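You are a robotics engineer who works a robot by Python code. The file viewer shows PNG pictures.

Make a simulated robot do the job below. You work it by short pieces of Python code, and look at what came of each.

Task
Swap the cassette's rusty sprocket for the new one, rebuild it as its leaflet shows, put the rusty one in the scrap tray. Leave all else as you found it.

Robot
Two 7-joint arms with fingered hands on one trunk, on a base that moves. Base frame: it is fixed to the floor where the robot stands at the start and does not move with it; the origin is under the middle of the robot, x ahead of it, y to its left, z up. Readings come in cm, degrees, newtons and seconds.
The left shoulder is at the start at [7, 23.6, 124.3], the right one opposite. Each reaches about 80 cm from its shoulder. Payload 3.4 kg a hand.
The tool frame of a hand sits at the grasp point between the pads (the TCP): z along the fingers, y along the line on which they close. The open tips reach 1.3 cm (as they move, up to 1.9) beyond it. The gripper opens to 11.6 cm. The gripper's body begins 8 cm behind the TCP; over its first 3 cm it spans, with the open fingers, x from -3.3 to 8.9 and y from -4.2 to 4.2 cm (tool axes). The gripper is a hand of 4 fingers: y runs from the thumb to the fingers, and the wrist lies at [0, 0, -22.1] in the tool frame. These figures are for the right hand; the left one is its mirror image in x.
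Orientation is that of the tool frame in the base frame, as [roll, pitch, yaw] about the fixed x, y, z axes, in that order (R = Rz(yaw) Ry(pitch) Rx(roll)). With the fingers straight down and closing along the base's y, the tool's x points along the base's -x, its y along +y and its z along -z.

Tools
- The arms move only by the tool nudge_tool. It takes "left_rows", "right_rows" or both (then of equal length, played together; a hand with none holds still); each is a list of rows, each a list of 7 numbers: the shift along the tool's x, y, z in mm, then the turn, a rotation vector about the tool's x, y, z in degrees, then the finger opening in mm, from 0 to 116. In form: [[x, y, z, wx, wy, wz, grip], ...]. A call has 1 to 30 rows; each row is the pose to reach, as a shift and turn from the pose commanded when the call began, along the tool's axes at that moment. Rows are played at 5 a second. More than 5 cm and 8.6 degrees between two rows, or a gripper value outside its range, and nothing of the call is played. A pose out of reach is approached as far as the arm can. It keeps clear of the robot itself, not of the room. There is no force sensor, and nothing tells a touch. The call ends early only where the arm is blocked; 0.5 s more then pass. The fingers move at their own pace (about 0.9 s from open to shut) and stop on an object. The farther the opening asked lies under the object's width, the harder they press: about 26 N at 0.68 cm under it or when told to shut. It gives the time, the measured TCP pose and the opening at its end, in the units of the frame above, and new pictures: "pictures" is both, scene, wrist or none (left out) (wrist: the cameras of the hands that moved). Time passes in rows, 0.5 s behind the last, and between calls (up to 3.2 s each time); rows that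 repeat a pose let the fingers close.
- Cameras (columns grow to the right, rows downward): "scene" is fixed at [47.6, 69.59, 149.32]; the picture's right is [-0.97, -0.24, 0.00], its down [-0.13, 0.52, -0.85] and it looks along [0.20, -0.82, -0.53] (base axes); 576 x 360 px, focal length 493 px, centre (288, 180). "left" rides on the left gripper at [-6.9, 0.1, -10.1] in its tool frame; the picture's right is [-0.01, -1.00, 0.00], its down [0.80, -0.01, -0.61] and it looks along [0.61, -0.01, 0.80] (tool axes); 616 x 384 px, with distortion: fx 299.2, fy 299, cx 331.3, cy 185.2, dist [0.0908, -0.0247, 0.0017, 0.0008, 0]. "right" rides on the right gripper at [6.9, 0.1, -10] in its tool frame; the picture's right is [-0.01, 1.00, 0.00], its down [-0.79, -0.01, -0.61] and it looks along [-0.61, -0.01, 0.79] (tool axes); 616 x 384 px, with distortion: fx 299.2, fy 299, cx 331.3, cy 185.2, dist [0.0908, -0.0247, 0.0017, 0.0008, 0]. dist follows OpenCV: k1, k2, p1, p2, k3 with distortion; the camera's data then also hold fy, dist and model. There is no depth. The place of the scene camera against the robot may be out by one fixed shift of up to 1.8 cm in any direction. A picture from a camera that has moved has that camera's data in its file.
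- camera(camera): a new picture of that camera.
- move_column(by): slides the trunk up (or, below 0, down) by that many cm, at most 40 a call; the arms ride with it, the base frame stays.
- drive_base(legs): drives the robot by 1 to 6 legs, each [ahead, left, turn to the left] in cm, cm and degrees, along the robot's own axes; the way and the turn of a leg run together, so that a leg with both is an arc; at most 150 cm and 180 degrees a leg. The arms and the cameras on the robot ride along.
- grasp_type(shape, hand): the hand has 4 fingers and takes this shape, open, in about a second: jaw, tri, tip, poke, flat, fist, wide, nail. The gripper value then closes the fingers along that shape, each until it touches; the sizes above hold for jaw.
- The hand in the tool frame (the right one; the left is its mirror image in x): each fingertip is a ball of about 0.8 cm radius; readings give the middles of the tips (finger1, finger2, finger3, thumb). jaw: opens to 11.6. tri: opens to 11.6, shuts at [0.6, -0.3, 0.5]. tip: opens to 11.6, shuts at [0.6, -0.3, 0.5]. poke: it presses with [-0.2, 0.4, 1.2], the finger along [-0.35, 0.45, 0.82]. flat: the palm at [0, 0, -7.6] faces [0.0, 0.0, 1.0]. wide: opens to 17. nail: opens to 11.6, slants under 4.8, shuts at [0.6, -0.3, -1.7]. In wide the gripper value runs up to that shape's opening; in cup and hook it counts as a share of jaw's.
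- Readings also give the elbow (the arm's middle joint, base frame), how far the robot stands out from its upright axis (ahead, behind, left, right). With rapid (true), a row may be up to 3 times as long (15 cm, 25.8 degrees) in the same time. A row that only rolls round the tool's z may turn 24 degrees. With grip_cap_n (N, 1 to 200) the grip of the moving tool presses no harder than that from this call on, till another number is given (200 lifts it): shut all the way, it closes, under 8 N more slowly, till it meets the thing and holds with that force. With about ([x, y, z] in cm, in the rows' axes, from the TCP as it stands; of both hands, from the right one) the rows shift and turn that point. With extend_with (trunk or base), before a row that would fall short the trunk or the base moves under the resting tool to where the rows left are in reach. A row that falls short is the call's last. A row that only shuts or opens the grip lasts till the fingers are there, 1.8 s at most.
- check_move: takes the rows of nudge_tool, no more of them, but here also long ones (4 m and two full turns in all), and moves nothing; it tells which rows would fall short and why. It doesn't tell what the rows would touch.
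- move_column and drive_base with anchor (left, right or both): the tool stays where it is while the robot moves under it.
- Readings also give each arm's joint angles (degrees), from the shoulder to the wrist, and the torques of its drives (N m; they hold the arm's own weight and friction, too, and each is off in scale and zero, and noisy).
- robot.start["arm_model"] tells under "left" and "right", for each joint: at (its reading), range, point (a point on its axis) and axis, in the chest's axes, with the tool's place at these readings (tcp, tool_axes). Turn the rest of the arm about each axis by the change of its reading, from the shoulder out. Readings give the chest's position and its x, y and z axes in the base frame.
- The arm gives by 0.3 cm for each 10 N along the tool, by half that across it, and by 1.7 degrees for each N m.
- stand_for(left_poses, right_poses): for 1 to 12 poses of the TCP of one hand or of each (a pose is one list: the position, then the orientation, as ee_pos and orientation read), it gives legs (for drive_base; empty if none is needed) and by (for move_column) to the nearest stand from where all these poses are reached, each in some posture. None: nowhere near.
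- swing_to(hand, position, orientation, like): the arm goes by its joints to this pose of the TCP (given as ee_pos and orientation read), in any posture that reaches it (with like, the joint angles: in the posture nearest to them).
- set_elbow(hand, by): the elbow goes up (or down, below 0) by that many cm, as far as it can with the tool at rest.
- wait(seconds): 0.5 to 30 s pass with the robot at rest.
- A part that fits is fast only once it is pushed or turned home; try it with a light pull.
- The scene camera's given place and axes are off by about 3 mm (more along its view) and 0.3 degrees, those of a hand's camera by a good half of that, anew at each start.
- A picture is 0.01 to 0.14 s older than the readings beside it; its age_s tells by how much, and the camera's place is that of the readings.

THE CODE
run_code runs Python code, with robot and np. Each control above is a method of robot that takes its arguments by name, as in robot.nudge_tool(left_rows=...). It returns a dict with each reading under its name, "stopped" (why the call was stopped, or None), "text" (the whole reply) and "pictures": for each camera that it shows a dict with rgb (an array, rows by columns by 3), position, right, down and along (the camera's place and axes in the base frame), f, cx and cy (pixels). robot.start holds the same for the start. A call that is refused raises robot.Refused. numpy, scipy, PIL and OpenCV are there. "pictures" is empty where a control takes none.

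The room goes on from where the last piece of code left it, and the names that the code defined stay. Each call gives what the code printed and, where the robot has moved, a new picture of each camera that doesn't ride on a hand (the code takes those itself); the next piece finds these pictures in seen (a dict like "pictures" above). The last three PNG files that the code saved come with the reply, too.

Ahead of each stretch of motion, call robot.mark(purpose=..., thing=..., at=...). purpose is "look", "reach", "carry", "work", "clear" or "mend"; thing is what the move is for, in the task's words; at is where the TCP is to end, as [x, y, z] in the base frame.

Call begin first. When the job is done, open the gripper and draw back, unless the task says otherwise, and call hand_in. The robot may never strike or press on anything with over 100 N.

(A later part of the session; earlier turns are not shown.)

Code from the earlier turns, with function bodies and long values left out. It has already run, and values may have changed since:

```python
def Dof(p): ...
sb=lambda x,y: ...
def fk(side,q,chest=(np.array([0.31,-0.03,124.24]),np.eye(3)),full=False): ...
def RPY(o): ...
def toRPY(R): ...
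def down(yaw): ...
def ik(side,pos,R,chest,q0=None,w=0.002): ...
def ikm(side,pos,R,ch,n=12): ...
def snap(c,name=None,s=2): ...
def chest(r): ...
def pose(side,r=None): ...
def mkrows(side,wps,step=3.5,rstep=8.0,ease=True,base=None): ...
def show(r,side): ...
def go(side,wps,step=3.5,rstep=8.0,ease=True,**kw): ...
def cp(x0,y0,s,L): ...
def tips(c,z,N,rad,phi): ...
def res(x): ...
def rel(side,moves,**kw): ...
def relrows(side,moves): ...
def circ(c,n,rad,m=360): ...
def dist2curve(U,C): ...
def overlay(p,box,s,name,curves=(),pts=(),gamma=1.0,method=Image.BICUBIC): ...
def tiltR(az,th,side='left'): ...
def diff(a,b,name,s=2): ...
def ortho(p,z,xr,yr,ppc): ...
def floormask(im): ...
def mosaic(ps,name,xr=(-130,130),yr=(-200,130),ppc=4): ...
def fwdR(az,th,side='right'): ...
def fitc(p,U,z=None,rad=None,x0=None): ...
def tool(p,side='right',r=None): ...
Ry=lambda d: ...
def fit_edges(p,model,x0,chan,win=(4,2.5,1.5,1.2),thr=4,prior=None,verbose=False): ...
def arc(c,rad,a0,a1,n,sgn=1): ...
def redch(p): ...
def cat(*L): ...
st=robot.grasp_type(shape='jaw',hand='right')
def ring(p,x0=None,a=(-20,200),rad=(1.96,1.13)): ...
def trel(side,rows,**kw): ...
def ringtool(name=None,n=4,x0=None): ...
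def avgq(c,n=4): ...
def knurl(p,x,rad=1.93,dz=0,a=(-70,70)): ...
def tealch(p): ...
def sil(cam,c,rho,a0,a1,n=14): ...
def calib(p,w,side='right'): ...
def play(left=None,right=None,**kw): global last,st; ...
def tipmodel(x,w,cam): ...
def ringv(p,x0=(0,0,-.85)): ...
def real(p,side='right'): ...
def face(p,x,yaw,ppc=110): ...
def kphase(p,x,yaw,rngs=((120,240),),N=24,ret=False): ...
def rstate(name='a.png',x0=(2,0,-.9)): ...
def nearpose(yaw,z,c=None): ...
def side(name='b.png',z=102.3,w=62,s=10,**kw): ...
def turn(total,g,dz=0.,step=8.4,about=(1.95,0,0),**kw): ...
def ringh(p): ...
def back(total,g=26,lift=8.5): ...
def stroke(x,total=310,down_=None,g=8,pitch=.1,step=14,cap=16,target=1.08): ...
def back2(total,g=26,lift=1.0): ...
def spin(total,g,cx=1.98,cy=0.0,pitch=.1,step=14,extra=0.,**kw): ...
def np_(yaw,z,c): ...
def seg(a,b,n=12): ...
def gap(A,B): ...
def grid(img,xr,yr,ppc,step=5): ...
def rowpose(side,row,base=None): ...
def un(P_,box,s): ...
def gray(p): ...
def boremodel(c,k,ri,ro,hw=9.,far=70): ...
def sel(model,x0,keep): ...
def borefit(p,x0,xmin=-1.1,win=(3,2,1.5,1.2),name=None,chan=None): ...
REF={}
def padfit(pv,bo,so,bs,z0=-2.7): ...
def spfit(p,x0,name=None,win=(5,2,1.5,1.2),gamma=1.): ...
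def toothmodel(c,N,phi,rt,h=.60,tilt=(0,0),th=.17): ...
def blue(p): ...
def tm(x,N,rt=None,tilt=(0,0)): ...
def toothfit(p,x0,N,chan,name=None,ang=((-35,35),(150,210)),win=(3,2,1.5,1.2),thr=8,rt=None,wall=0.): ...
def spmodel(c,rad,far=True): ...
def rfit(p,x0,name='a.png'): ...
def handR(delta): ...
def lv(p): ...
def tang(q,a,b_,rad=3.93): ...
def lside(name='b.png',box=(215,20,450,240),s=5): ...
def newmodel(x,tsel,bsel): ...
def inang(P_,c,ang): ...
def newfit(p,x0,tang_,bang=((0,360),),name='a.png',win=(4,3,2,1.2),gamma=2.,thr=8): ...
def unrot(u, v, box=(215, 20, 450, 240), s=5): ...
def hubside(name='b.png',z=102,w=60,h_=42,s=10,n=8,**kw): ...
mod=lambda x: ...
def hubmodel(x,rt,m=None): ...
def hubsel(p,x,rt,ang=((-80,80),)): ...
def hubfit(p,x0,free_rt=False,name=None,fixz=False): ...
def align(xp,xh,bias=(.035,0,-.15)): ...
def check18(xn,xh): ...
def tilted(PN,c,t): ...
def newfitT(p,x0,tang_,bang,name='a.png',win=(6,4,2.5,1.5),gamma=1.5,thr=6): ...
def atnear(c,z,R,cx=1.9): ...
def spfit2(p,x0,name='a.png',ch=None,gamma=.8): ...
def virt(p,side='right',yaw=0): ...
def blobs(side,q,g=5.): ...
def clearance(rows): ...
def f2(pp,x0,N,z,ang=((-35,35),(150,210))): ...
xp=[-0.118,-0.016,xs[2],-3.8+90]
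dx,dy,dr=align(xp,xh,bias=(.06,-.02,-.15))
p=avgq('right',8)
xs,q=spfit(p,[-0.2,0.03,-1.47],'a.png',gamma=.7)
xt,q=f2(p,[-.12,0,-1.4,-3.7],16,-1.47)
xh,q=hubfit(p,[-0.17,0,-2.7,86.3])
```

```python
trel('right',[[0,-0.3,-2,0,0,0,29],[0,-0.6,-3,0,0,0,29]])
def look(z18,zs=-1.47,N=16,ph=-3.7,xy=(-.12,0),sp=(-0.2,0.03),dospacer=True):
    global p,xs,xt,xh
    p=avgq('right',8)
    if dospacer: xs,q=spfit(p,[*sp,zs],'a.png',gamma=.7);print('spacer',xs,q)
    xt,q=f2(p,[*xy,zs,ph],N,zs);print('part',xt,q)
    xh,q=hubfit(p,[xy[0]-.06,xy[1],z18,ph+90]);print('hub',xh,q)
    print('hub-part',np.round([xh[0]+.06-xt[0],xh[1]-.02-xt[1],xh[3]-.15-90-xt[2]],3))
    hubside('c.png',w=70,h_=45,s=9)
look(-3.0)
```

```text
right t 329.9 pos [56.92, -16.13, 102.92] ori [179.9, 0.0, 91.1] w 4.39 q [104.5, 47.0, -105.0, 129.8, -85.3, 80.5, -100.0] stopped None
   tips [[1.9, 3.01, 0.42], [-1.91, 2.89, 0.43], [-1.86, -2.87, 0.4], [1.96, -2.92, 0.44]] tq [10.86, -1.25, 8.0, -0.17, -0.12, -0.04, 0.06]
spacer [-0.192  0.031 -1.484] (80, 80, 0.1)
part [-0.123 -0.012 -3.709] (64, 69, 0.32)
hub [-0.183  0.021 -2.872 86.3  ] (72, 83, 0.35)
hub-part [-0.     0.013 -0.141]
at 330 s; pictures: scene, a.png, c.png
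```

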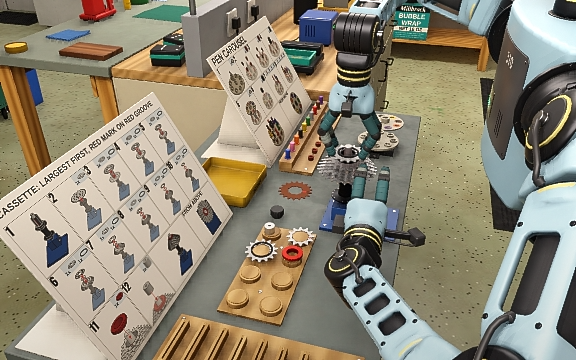

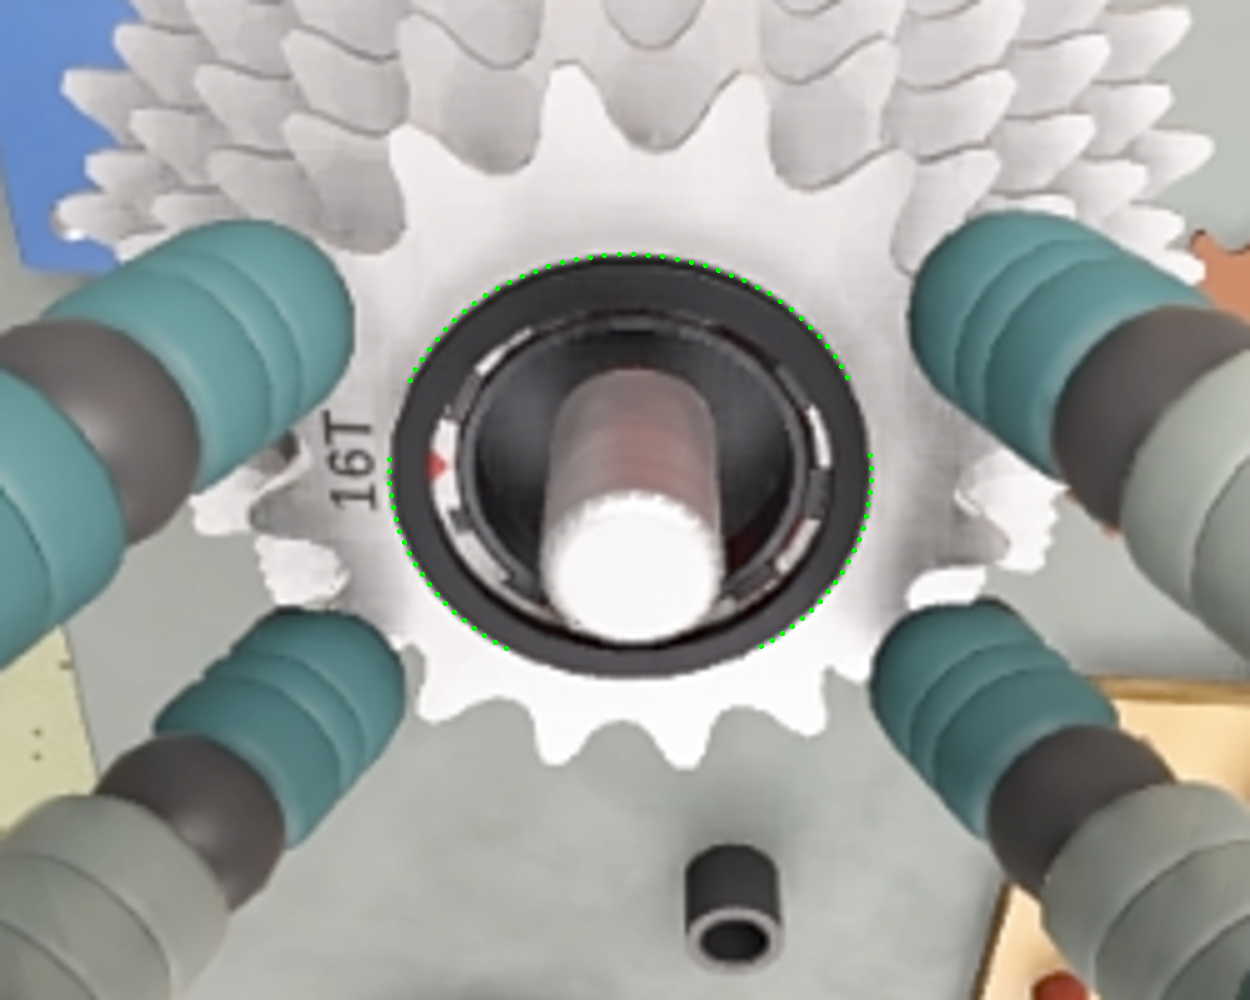

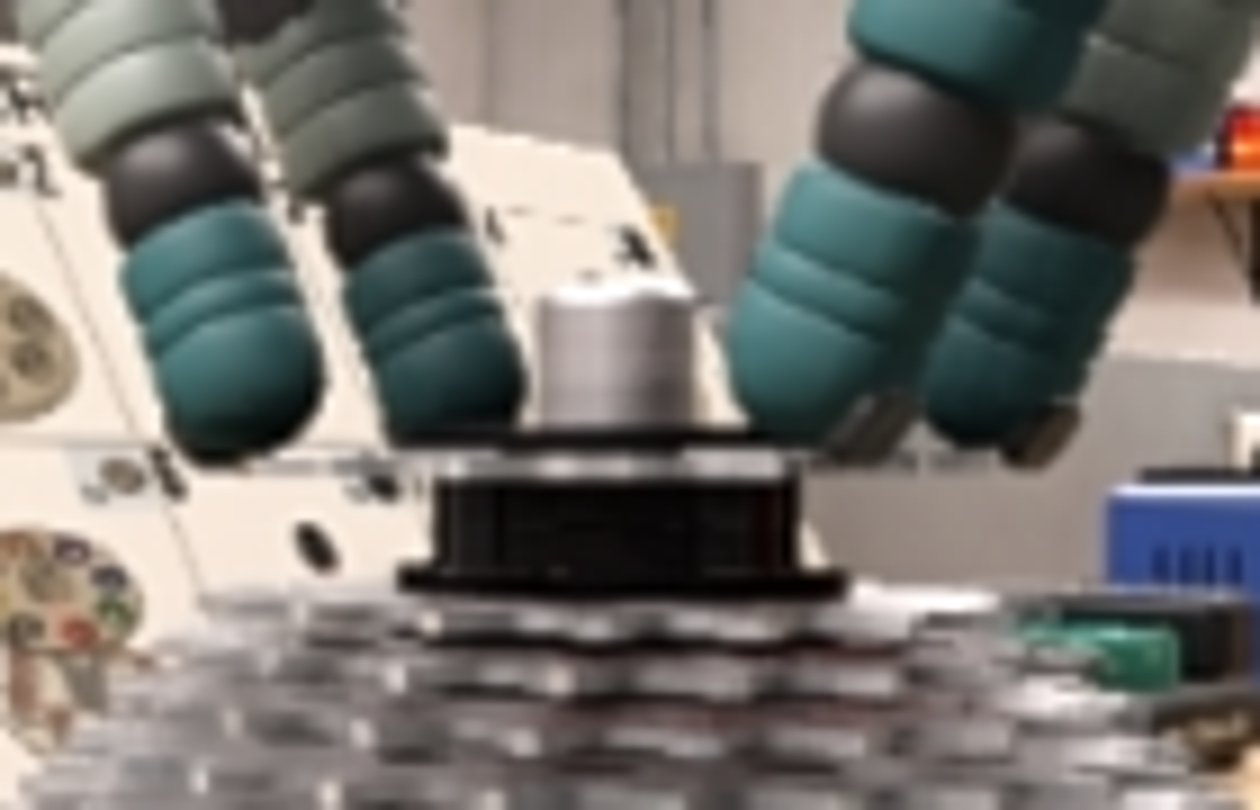

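```python
trel('right',[[0.1,0,1.3,0,0,0,29],[0.2,0.1,2.6,0,0,0,29],[0.2,0.1,4,0,0,0,29]])
look(-2.48)
```

```text
right t 330.8 pos [56.86, -16.08, 102.65] ori [-180.0, 0.1, 91.1] w 4.39 q [104.2, 46.8, -105.3, 129.7, -85.7, 80.2, -99.8] stopped None
   tips [[1.9, 3.01, 0.42], [-1.91, 2.89, 0.43], [-1.86, -2.87, 0.4], [1.96, -2.92, 0.44]] tq [9.8, -1.54, 8.64, -0.2, -0.26, -0.27, 0.1]
spacer [-0.19   0.027 -1.484] (80, 80, 0.1)
part [-0.124 -0.017 -3.585] (60, 69, 0.27)
hub [-0.212 -0.01  -2.596 86.386] (73, 85, 0.35)
hub-part [-0.028 -0.013 -0.179]
at 331 s; pictures: scene, a.png, c.png
```

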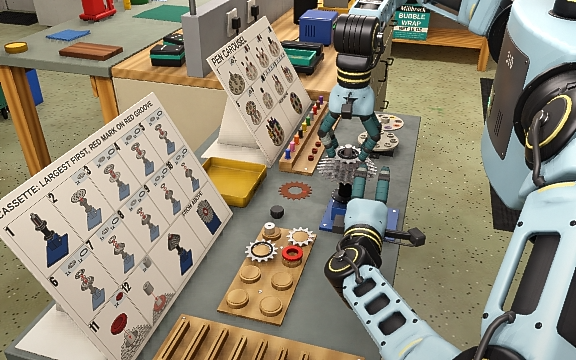

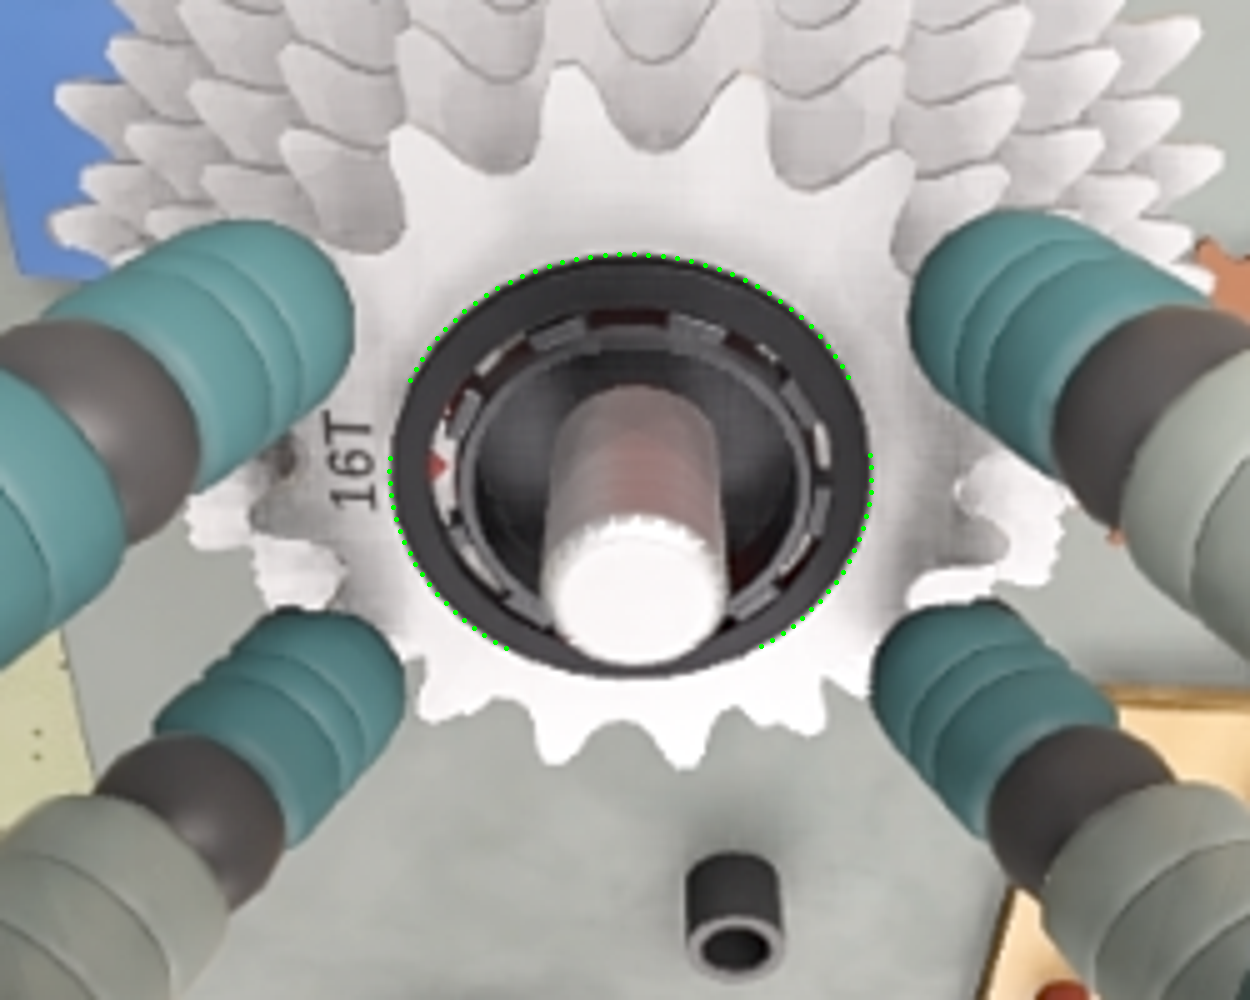

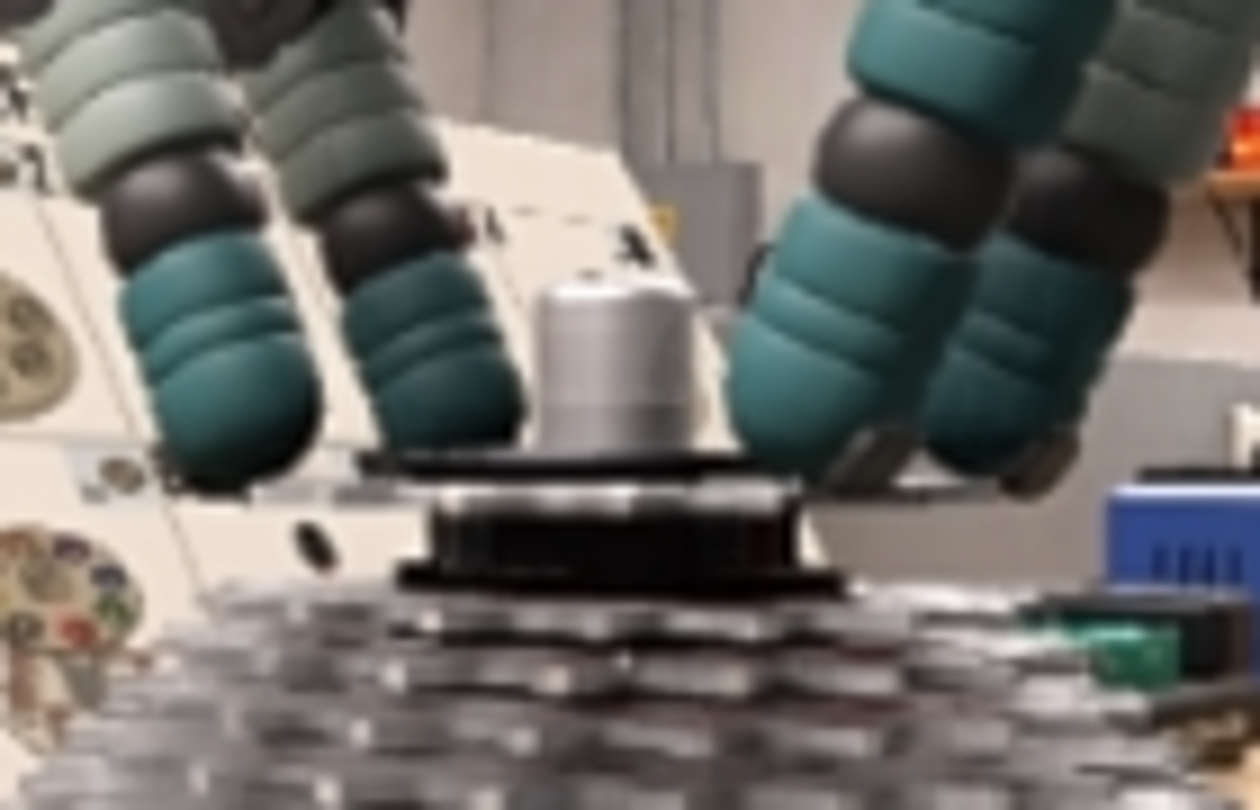

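```python
trel('right',[[-0.1,0,2.5,0,0,0,29],[-0.2,0,5,0,0,0,29],[-0.2,0,7.5,0,0,0,29]])
look(-1.9)
```

```text
right t 331.6 pos [56.83, -16.06, 102.16] ori [179.9, 0.0, 91.1] w 4.39 q [103.4, 46.8, -105.8, 129.7, -86.9, 79.6, -99.8] stopped None
   tips [[1.9, 3.01, 0.42], [-1.91, 2.89, 0.43], [-1.86, -2.87, 0.4], [1.96, -2.92, 0.44]] tq [9.01, -0.39, 7.23, -0.25, -0.27, -0.17, 0.06]
spacer [-0.188  0.026 -1.479] (80, 80, 0.1)
part [-0.124 -0.016 -3.474] (45, 69, 0.22)
hub [-0.19   0.037 -1.949 86.059] (75, 92, 0.36)
hub-part [-0.006  0.033 -0.617]
at 332 s; pictures: scene, a.png, c.png
```

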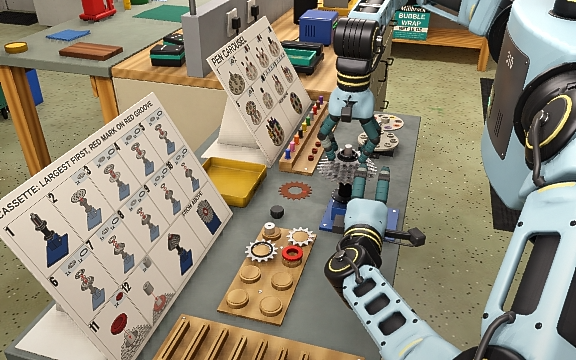

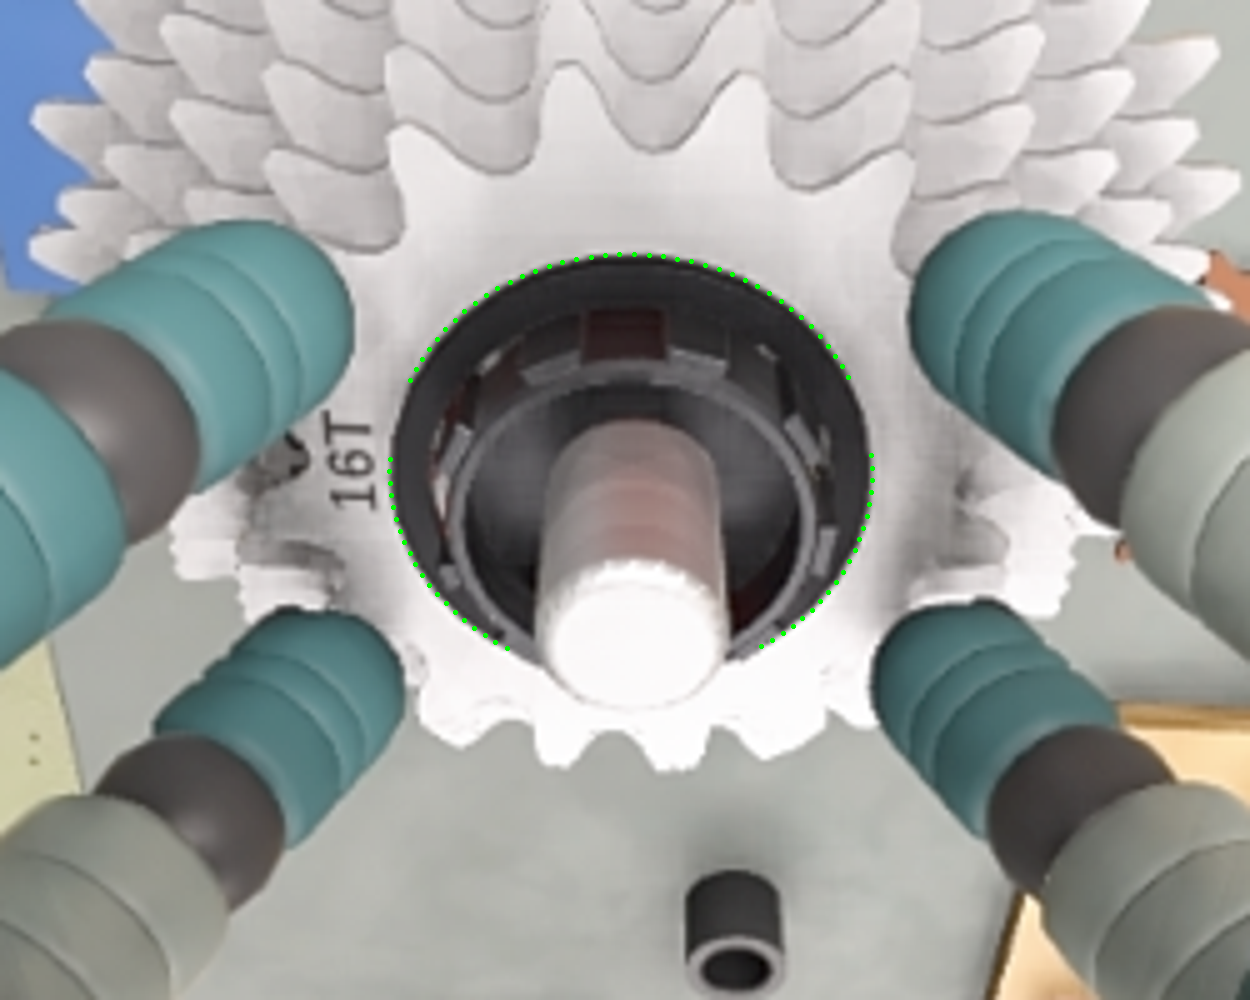

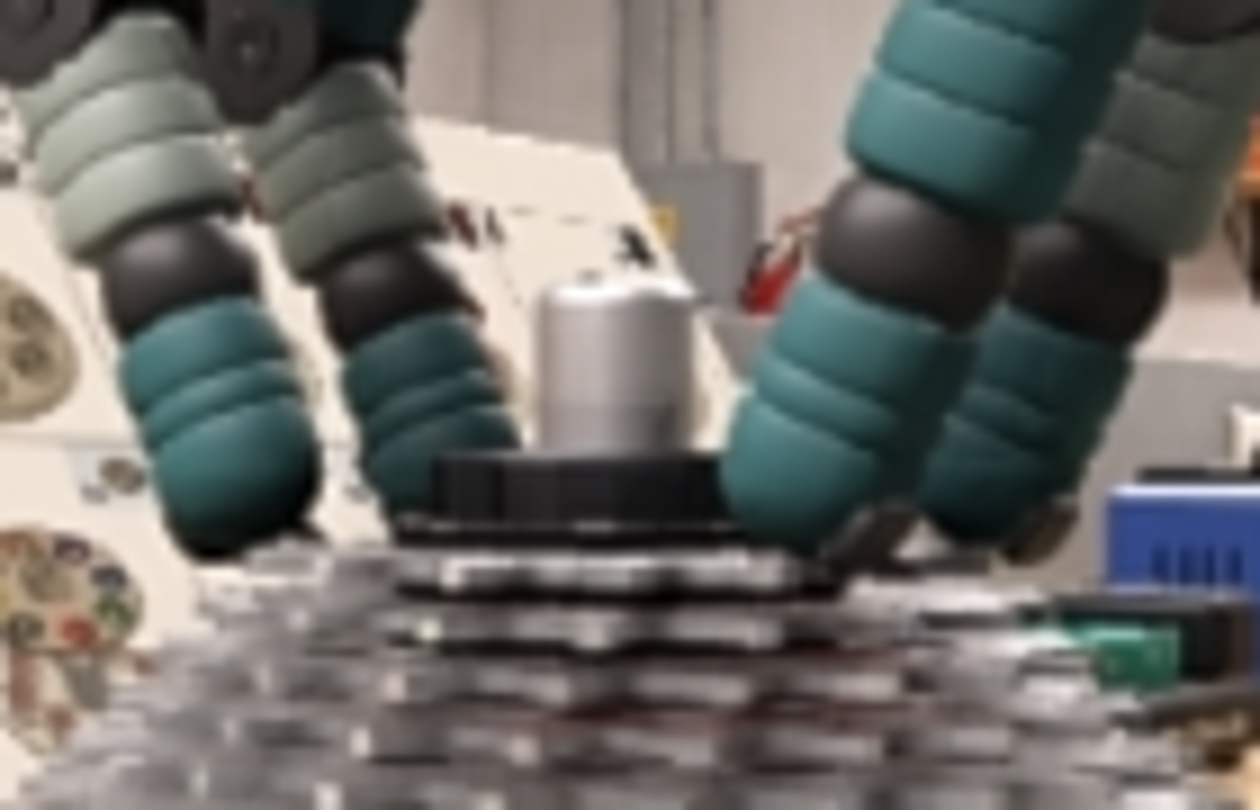

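```python
robot.mark(purpose='clear',thing='16T sprocket with its spacer',at=[56.9,-16.1,104])
rel('right',[(0,0,.12,0,29),(0,0,.12,0,53),(0,0,.8,0,53),(0,0,2,0,53)])
look(-3.9,zs=-3.45,xy=(-.15,0),sp=(-.18,0))
```

```text
right t 333.4 pos [56.74, -16.01, 104.0] ori [179.9, 0.0, 91.1] w 5.32 q [105.1, 47.4, -103.7, 130.0, -83.9, 81.6, -100.1] stopped None
   tips [[1.86, 3.51, 0.5], [-1.9, 3.57, 0.5], [-1.91, -3.51, 0.44], [1.88, -3.51, 0.47]] tq [10.41, -1.42, 8.63, -0.71, -0.11, -0.03, 0.02]
spacer [-0.193 -0.085 -3.372] (80, 80, 0.1)
part [-0.169 -0.073 -4.348] (43, 69, 0.39)
hub [-0.17  -0.105 -3.82  86.302] (66, 80, 0.34)
hub-part [ 0.059 -0.052  0.499]
at 333 s; pictures: scene, a.png, c.png
```

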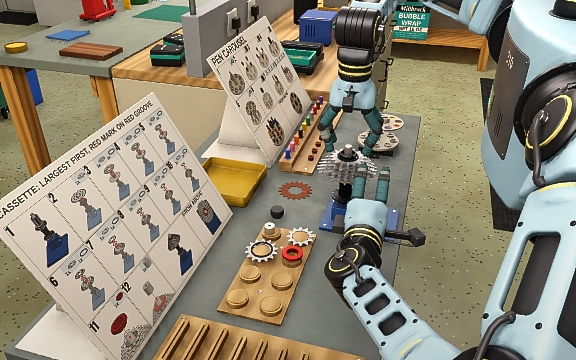

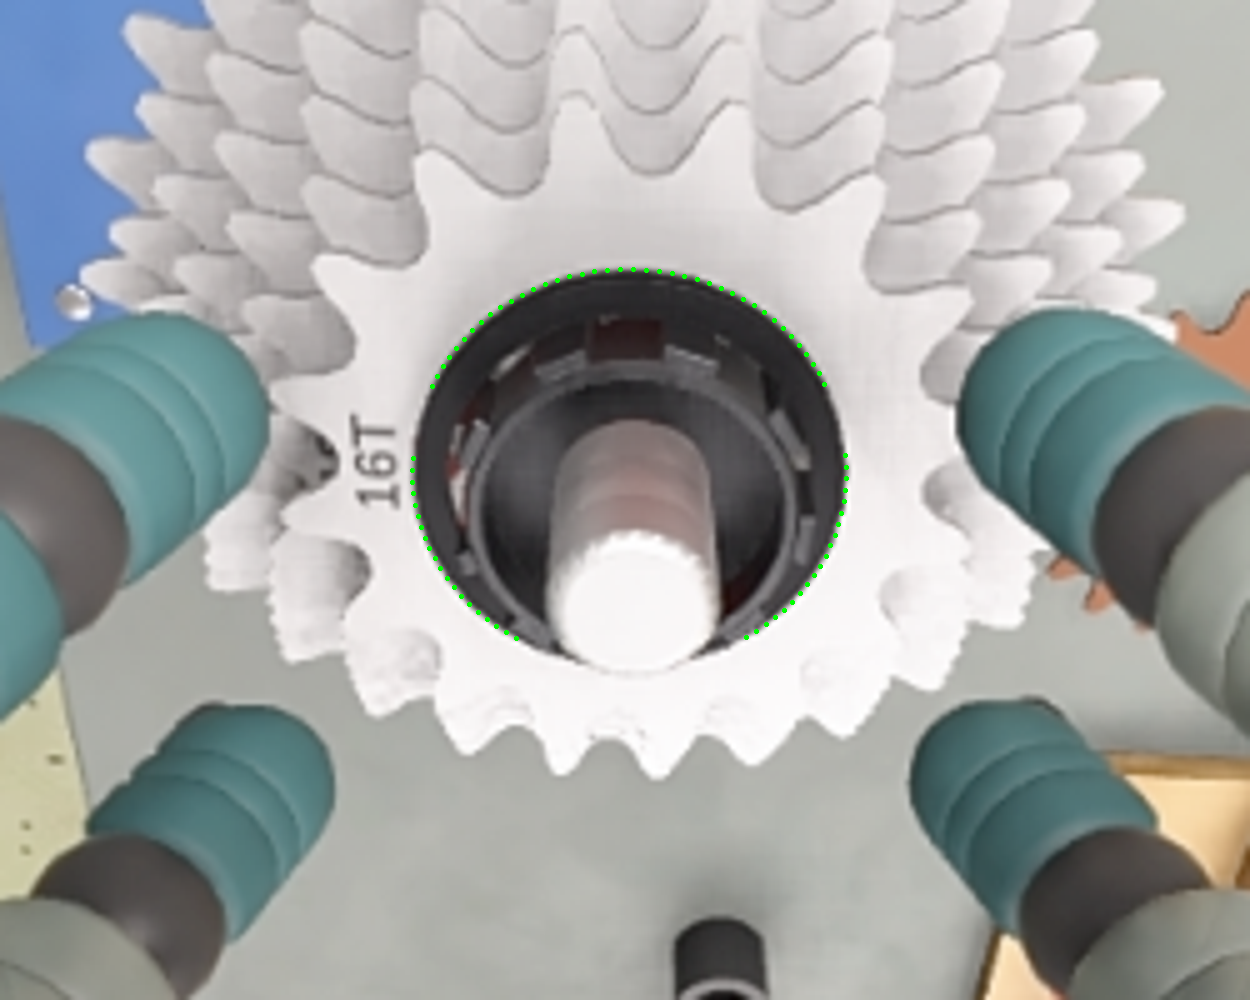

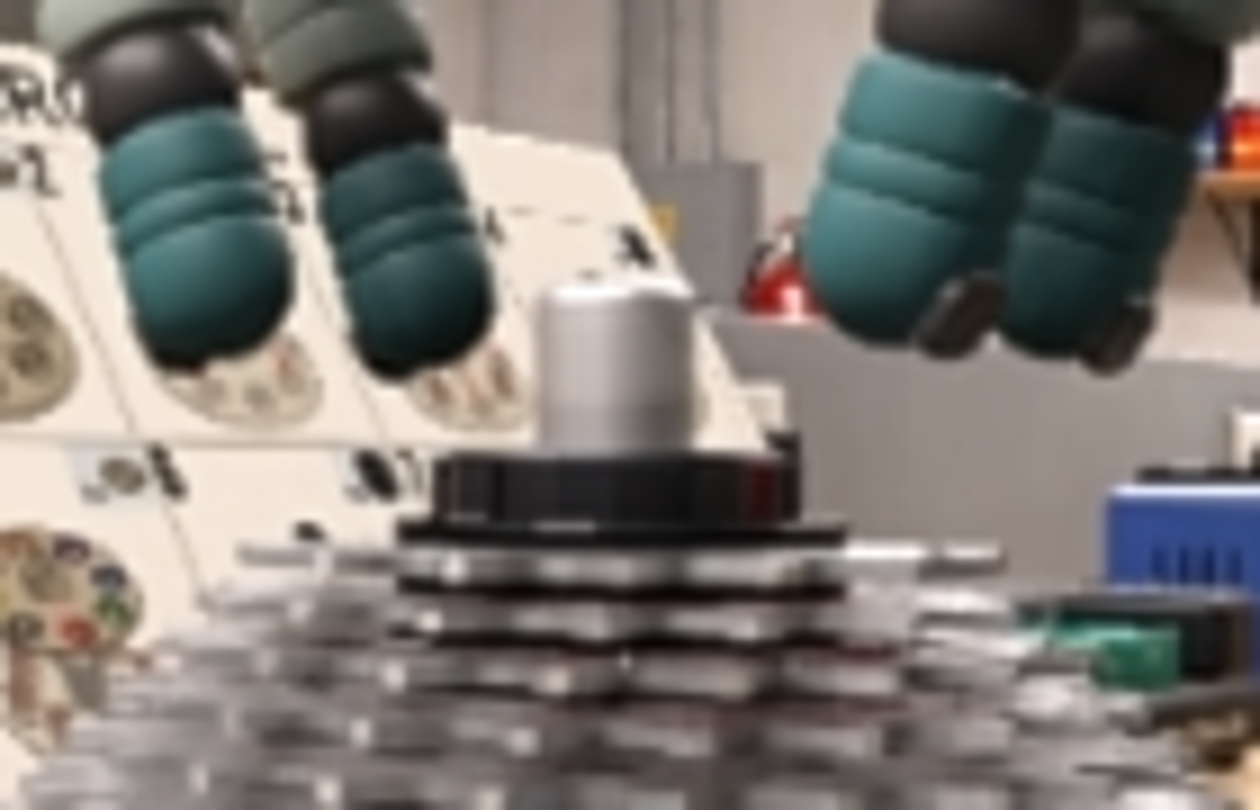

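```python
robot.mark(purpose='reach',thing='14T sprocket with its spacer',at=[70.2,0.2,88.8])
rows=mkrows('right',[((57.2,-15.8,105.6),down(90.5),50),((61,-12.5,105.6),None,48),((67.5,-4.5,99),down(90),45),((70.1,-0.1,92.5),None,44),((70.2,0.15,89.8),None,44,2.)],step=3.5)
print(len(rows),clearance(rows))
play(right=rows)
p=avgq('right',8)
xs,q=spfit(p,[-0.1,0.1,-2.35],'a.png',win=(8,4,2,1.5,1.2));print(xs,q)
xt,q=toothfit(p,[xs[0]+.15,xs[1]-.05,xs[2]+.15,-3],14,gray(p),'b.png',win=(5,3,2,1.5,1.2));print(xt,q)
print(f2(p,xt,14,xs[2]))
for k in ('S8_seat','S8_up'):
    pp=REF[k][0];print(k,REF[k][1][0],REF[k][2])
    x_,q=spfit(pp,REF[k][2][:3]);print(x_,q,f2(pp,[x_[0],x_[1],x_[2],-2.6],14,x_[2]))
```

```text
11 [7.6, 6.2, 5.2, 4.5, 5.2, 7.1, 8.8, 9.2, 10.1, 10.3, 10.5]
right t 336.7 pos [70.36, 0.13, 89.67] ori [-179.9, 0.3, 90.0] w 4.52 q [83.1, 1.2, -107.8, 66.8, -89.6, 71.0, -113.5] stopped None
   tips [[1.83, 2.92, 0.48], [-1.92, 3.05, 0.53], [-1.9, -2.92, 0.43], [1.9, -3.09, 0.41]] tq [15.1, -0.61, 8.23, -0.14, -0.13, -0.02, 0.01]
[-0.146  0.237 -2.11 ] (80, 80, 0.21)
[ 0.133  0.143 -1.716 -3.921] (58, 60, 0.25)
(array([-0.017,  0.13 , -3.546]), (39, 61, 0.31))
S8_seat [ 56.94 -16.26 102.47] [-0.026  0.034 -1.41 ]
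[-0.026  0.034 -1.41 ] (80, 80, 0.1) (array([-0.003,  0.018, -2.698]), (51, 59, 0.21))
S8_up [ 57.02 -16.33 103.25] [-0.005  0.052 -1.429]
[-0.006  0.052 -1.429] (80, 80, 0.15) (array([ 0.022,  0.034, -3.047]), (52, 59, 0.22))
at 337 s; pictures: scene, a.png, b.png
```

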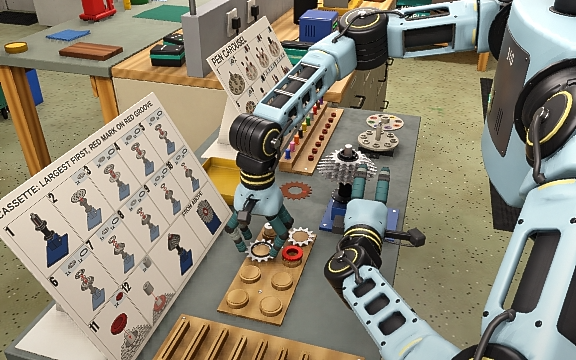

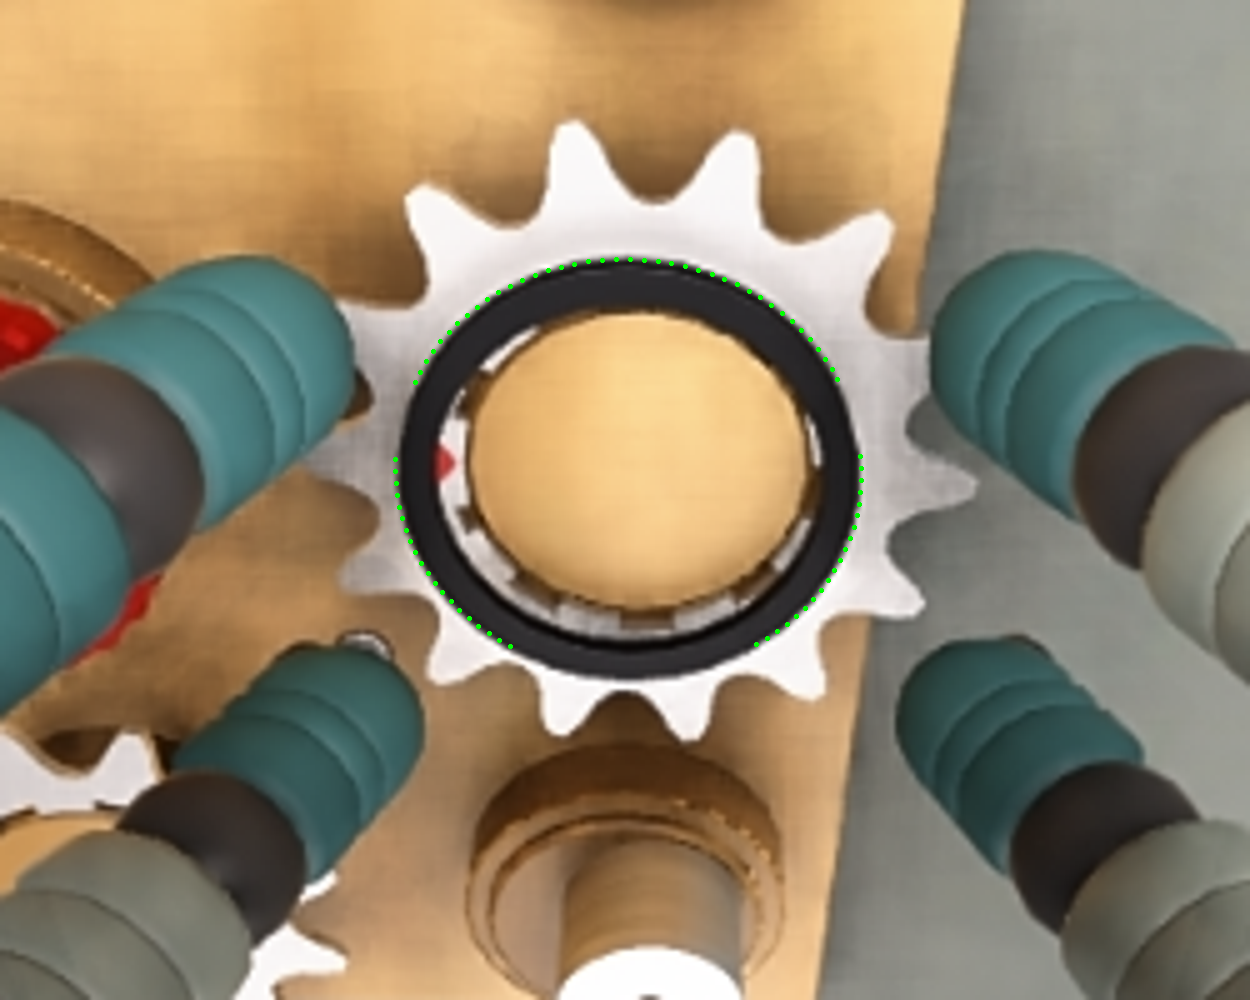

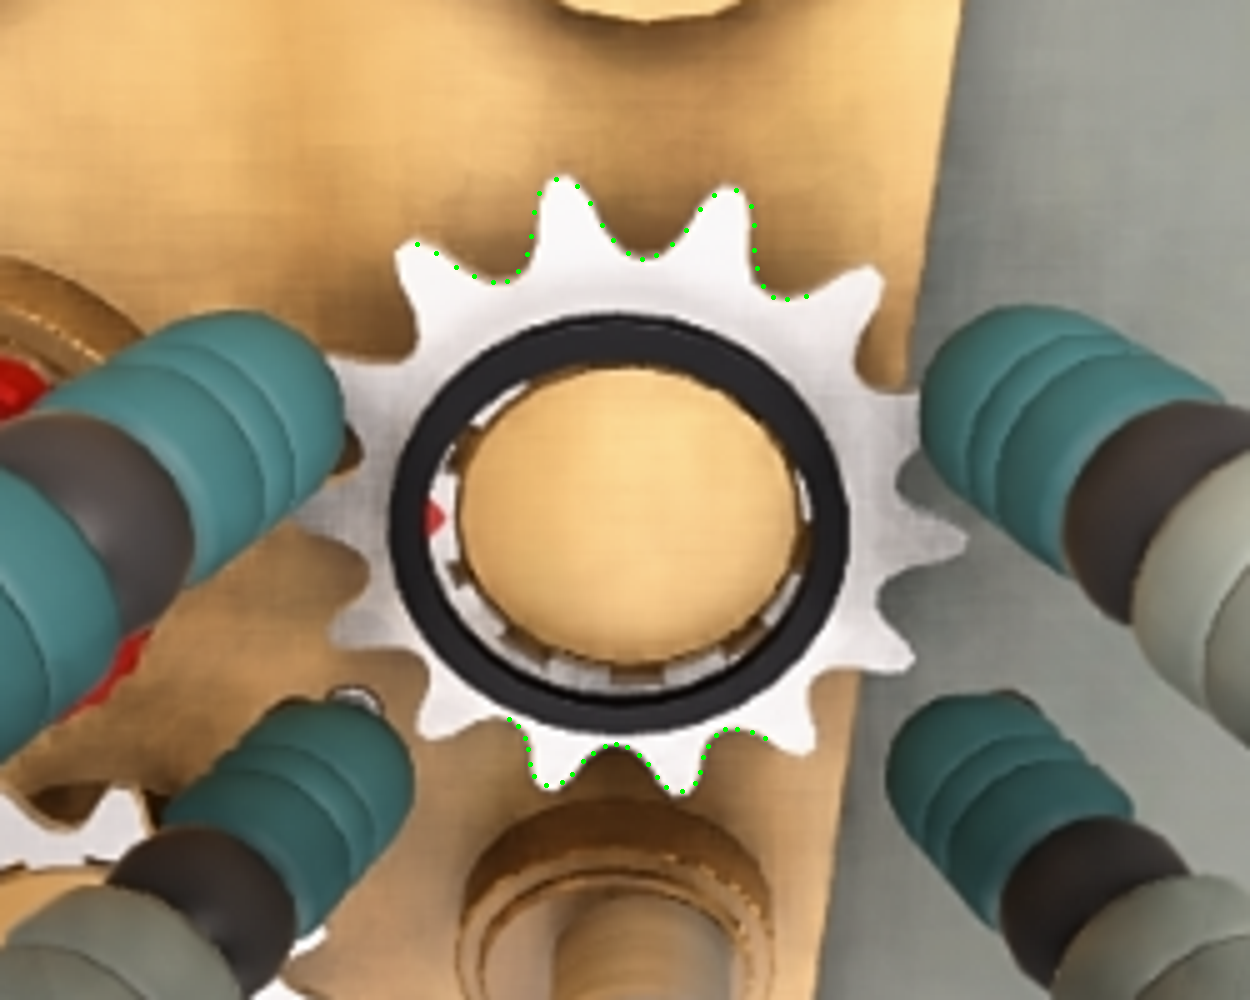

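```python
trel('right',[[0.2,-1.2,4,0,0,0,44],[0.2,-1.2,7,0,0,0,44],[0.2,-1.2,8.8,0,0,0,44]],grip_cap_n=12)
p=avgq('right',6)
xs,q=spfit(p,[-0.17,0.09,-1.4],'a.png');print(xs,q)
print(f2(p,[-.05,0,-1.4,-3.5],14,xs[2]))
```

```text
right t 337.6 pos [70.27, 0.1, 88.82] ori [-179.9, 0.2, 90.3] w 4.52 q [82.3, 1.1, -108.2, 66.4, -90.0, 70.2, -113.6] stopped None
   tips [[1.83, 2.92, 0.48], [-1.92, 3.05, 0.53], [-1.9, -2.92, 0.43], [1.9, -3.09, 0.41]] tq [13.71, -1.22, 7.65, -0.08, -0.24, -0.1, 0.11]
[-0.087  0.147 -1.377] (80, 80, 0.11)
(array([ 0.036,  0.092, -4.462]), (41, 60, 0.27))
at 338 s; pictures: scene, a.png
```

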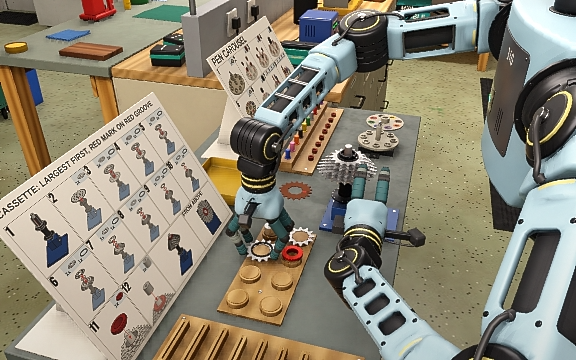

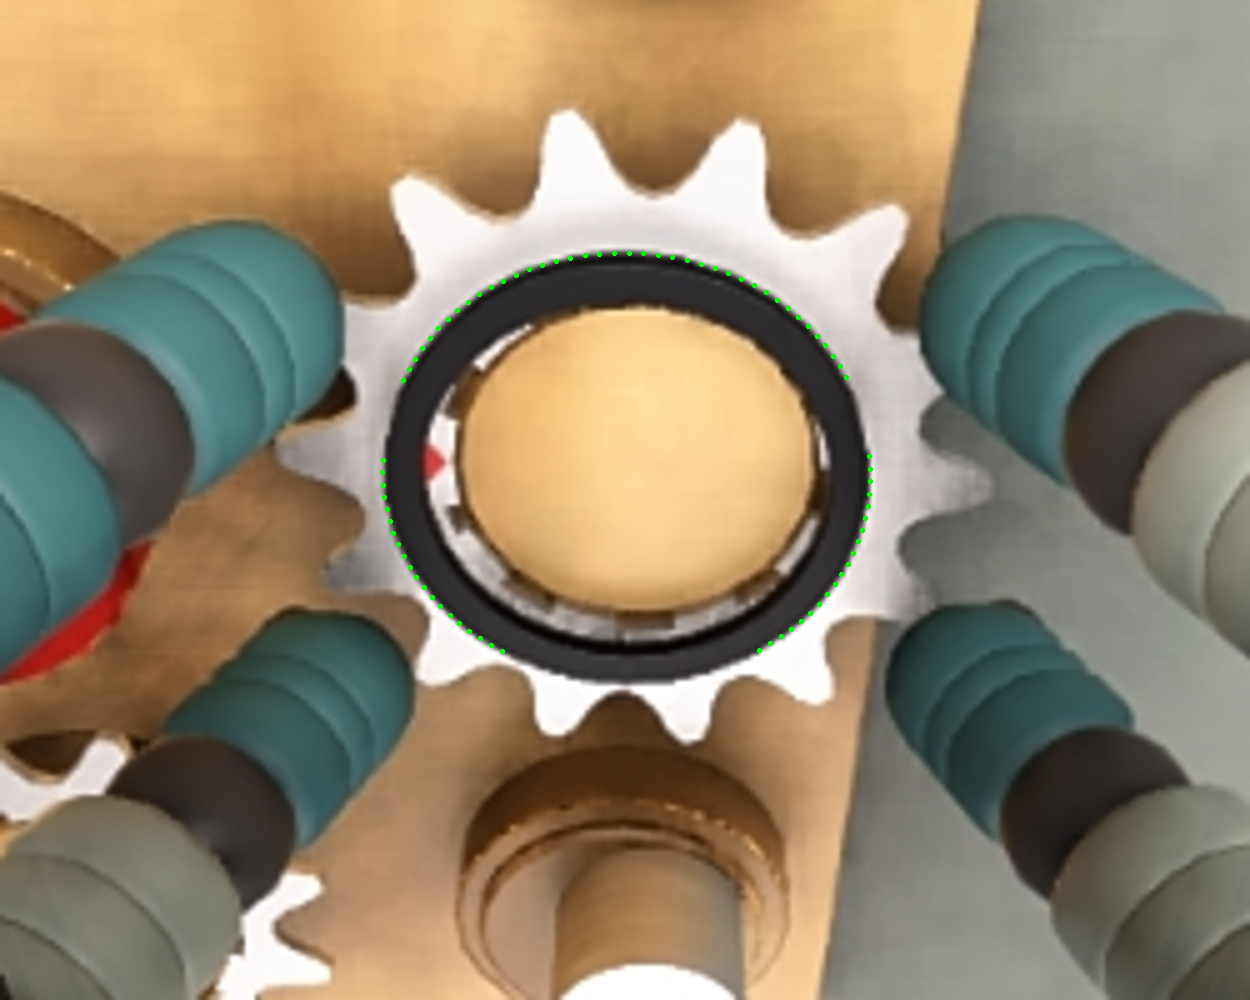

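```python
trel('right',[[0.5,-0.3,1,0,0,0,44],[0.5,-0.3,1,0,0,0,20],[0.5,-0.3,1,0,0,0,20]],grip_cap_n=12)
p=avgq('right',6)
xs,q=spfit(p,[-0.15,0.1,-1.42],'a.png');print(xs,q)
print(f2(p,[-.03,0,-1.4,-4],14,xs[2]))
tp=np.array(st['right_fingertips']);print(np.abs(tp[:,1]))
if xs[2]>-1.5 and np.abs(tp[:,1]).max()<2.7 and np.abs(tp[:,1]).min()>2.2:
    robot.mark(purpose='carry',thing='14T sprocket with its spacer',at=[56.9,-16.1,102.4])
    rel('right',[(0,0,.2,0,20),(0,0,.6,0,20),(0,0,1.2,0,20),(0,0,1.8,0,20)])
    p=avgq('right',6)
    xs,q=spfit(p,xs,'b.png');print(xs,q)
    print(f2(p,[-.03,0,-1.4,-4],14,xs[2]),toothfit(p,[xs[0]+.15,xs[1]-.05,xs[2]+.1,-4],14,gray(p),'c.png'))
```

```text
right t 338.8 pos [70.29, 0.13, 88.85] ori [-180.0, 0.3, 90.2] w 3.67 q [82.2, 0.8, -108.3, 66.0, -90.1, 70.3, -113.6] stopped None
   tips [[1.95, 2.56, 0.37], [-1.84, 2.45, 0.44], [-1.89, -2.57, 0.42], [1.83, -2.62, 0.31]] tq [11.94, -1.91, 6.7, 0.43, 0.01, -0.2, 0.07]
[-0.129  0.161 -1.403] (80, 80, 0.11)
(array([-0.022,  0.084, -4.314]), (51, 61, 0.34))
[2.56 2.45 2.57 2.62]
right t 340.2 pos [70.18, 0.12, 90.48] ori [-180.0, 0.2, 90.2] w 3.6 q [84.1, 2.1, -107.3, 68.5, -89.4, 71.6, -112.8] stopped None
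   tips [[1.9, 2.48, 0.52], [-1.84, 2.45, 0.44], [-1.89, -2.57, 0.42], [1.83, -2.62, 0.31]] tq [13.83, -1.07, 8.95, -0.37, -0.08, 0.03, 0.05]
[-0.11   0.149 -1.405] (80, 80, 0.11)
(array([-0.002,  0.079, -4.663]), (49, 61, 0.34)) (array([ 0.083,  0.066, -1.214, -4.359]), (57, 61, 0.19))
at 340 s; pictures: scene, a.png, b.png, c.png
```

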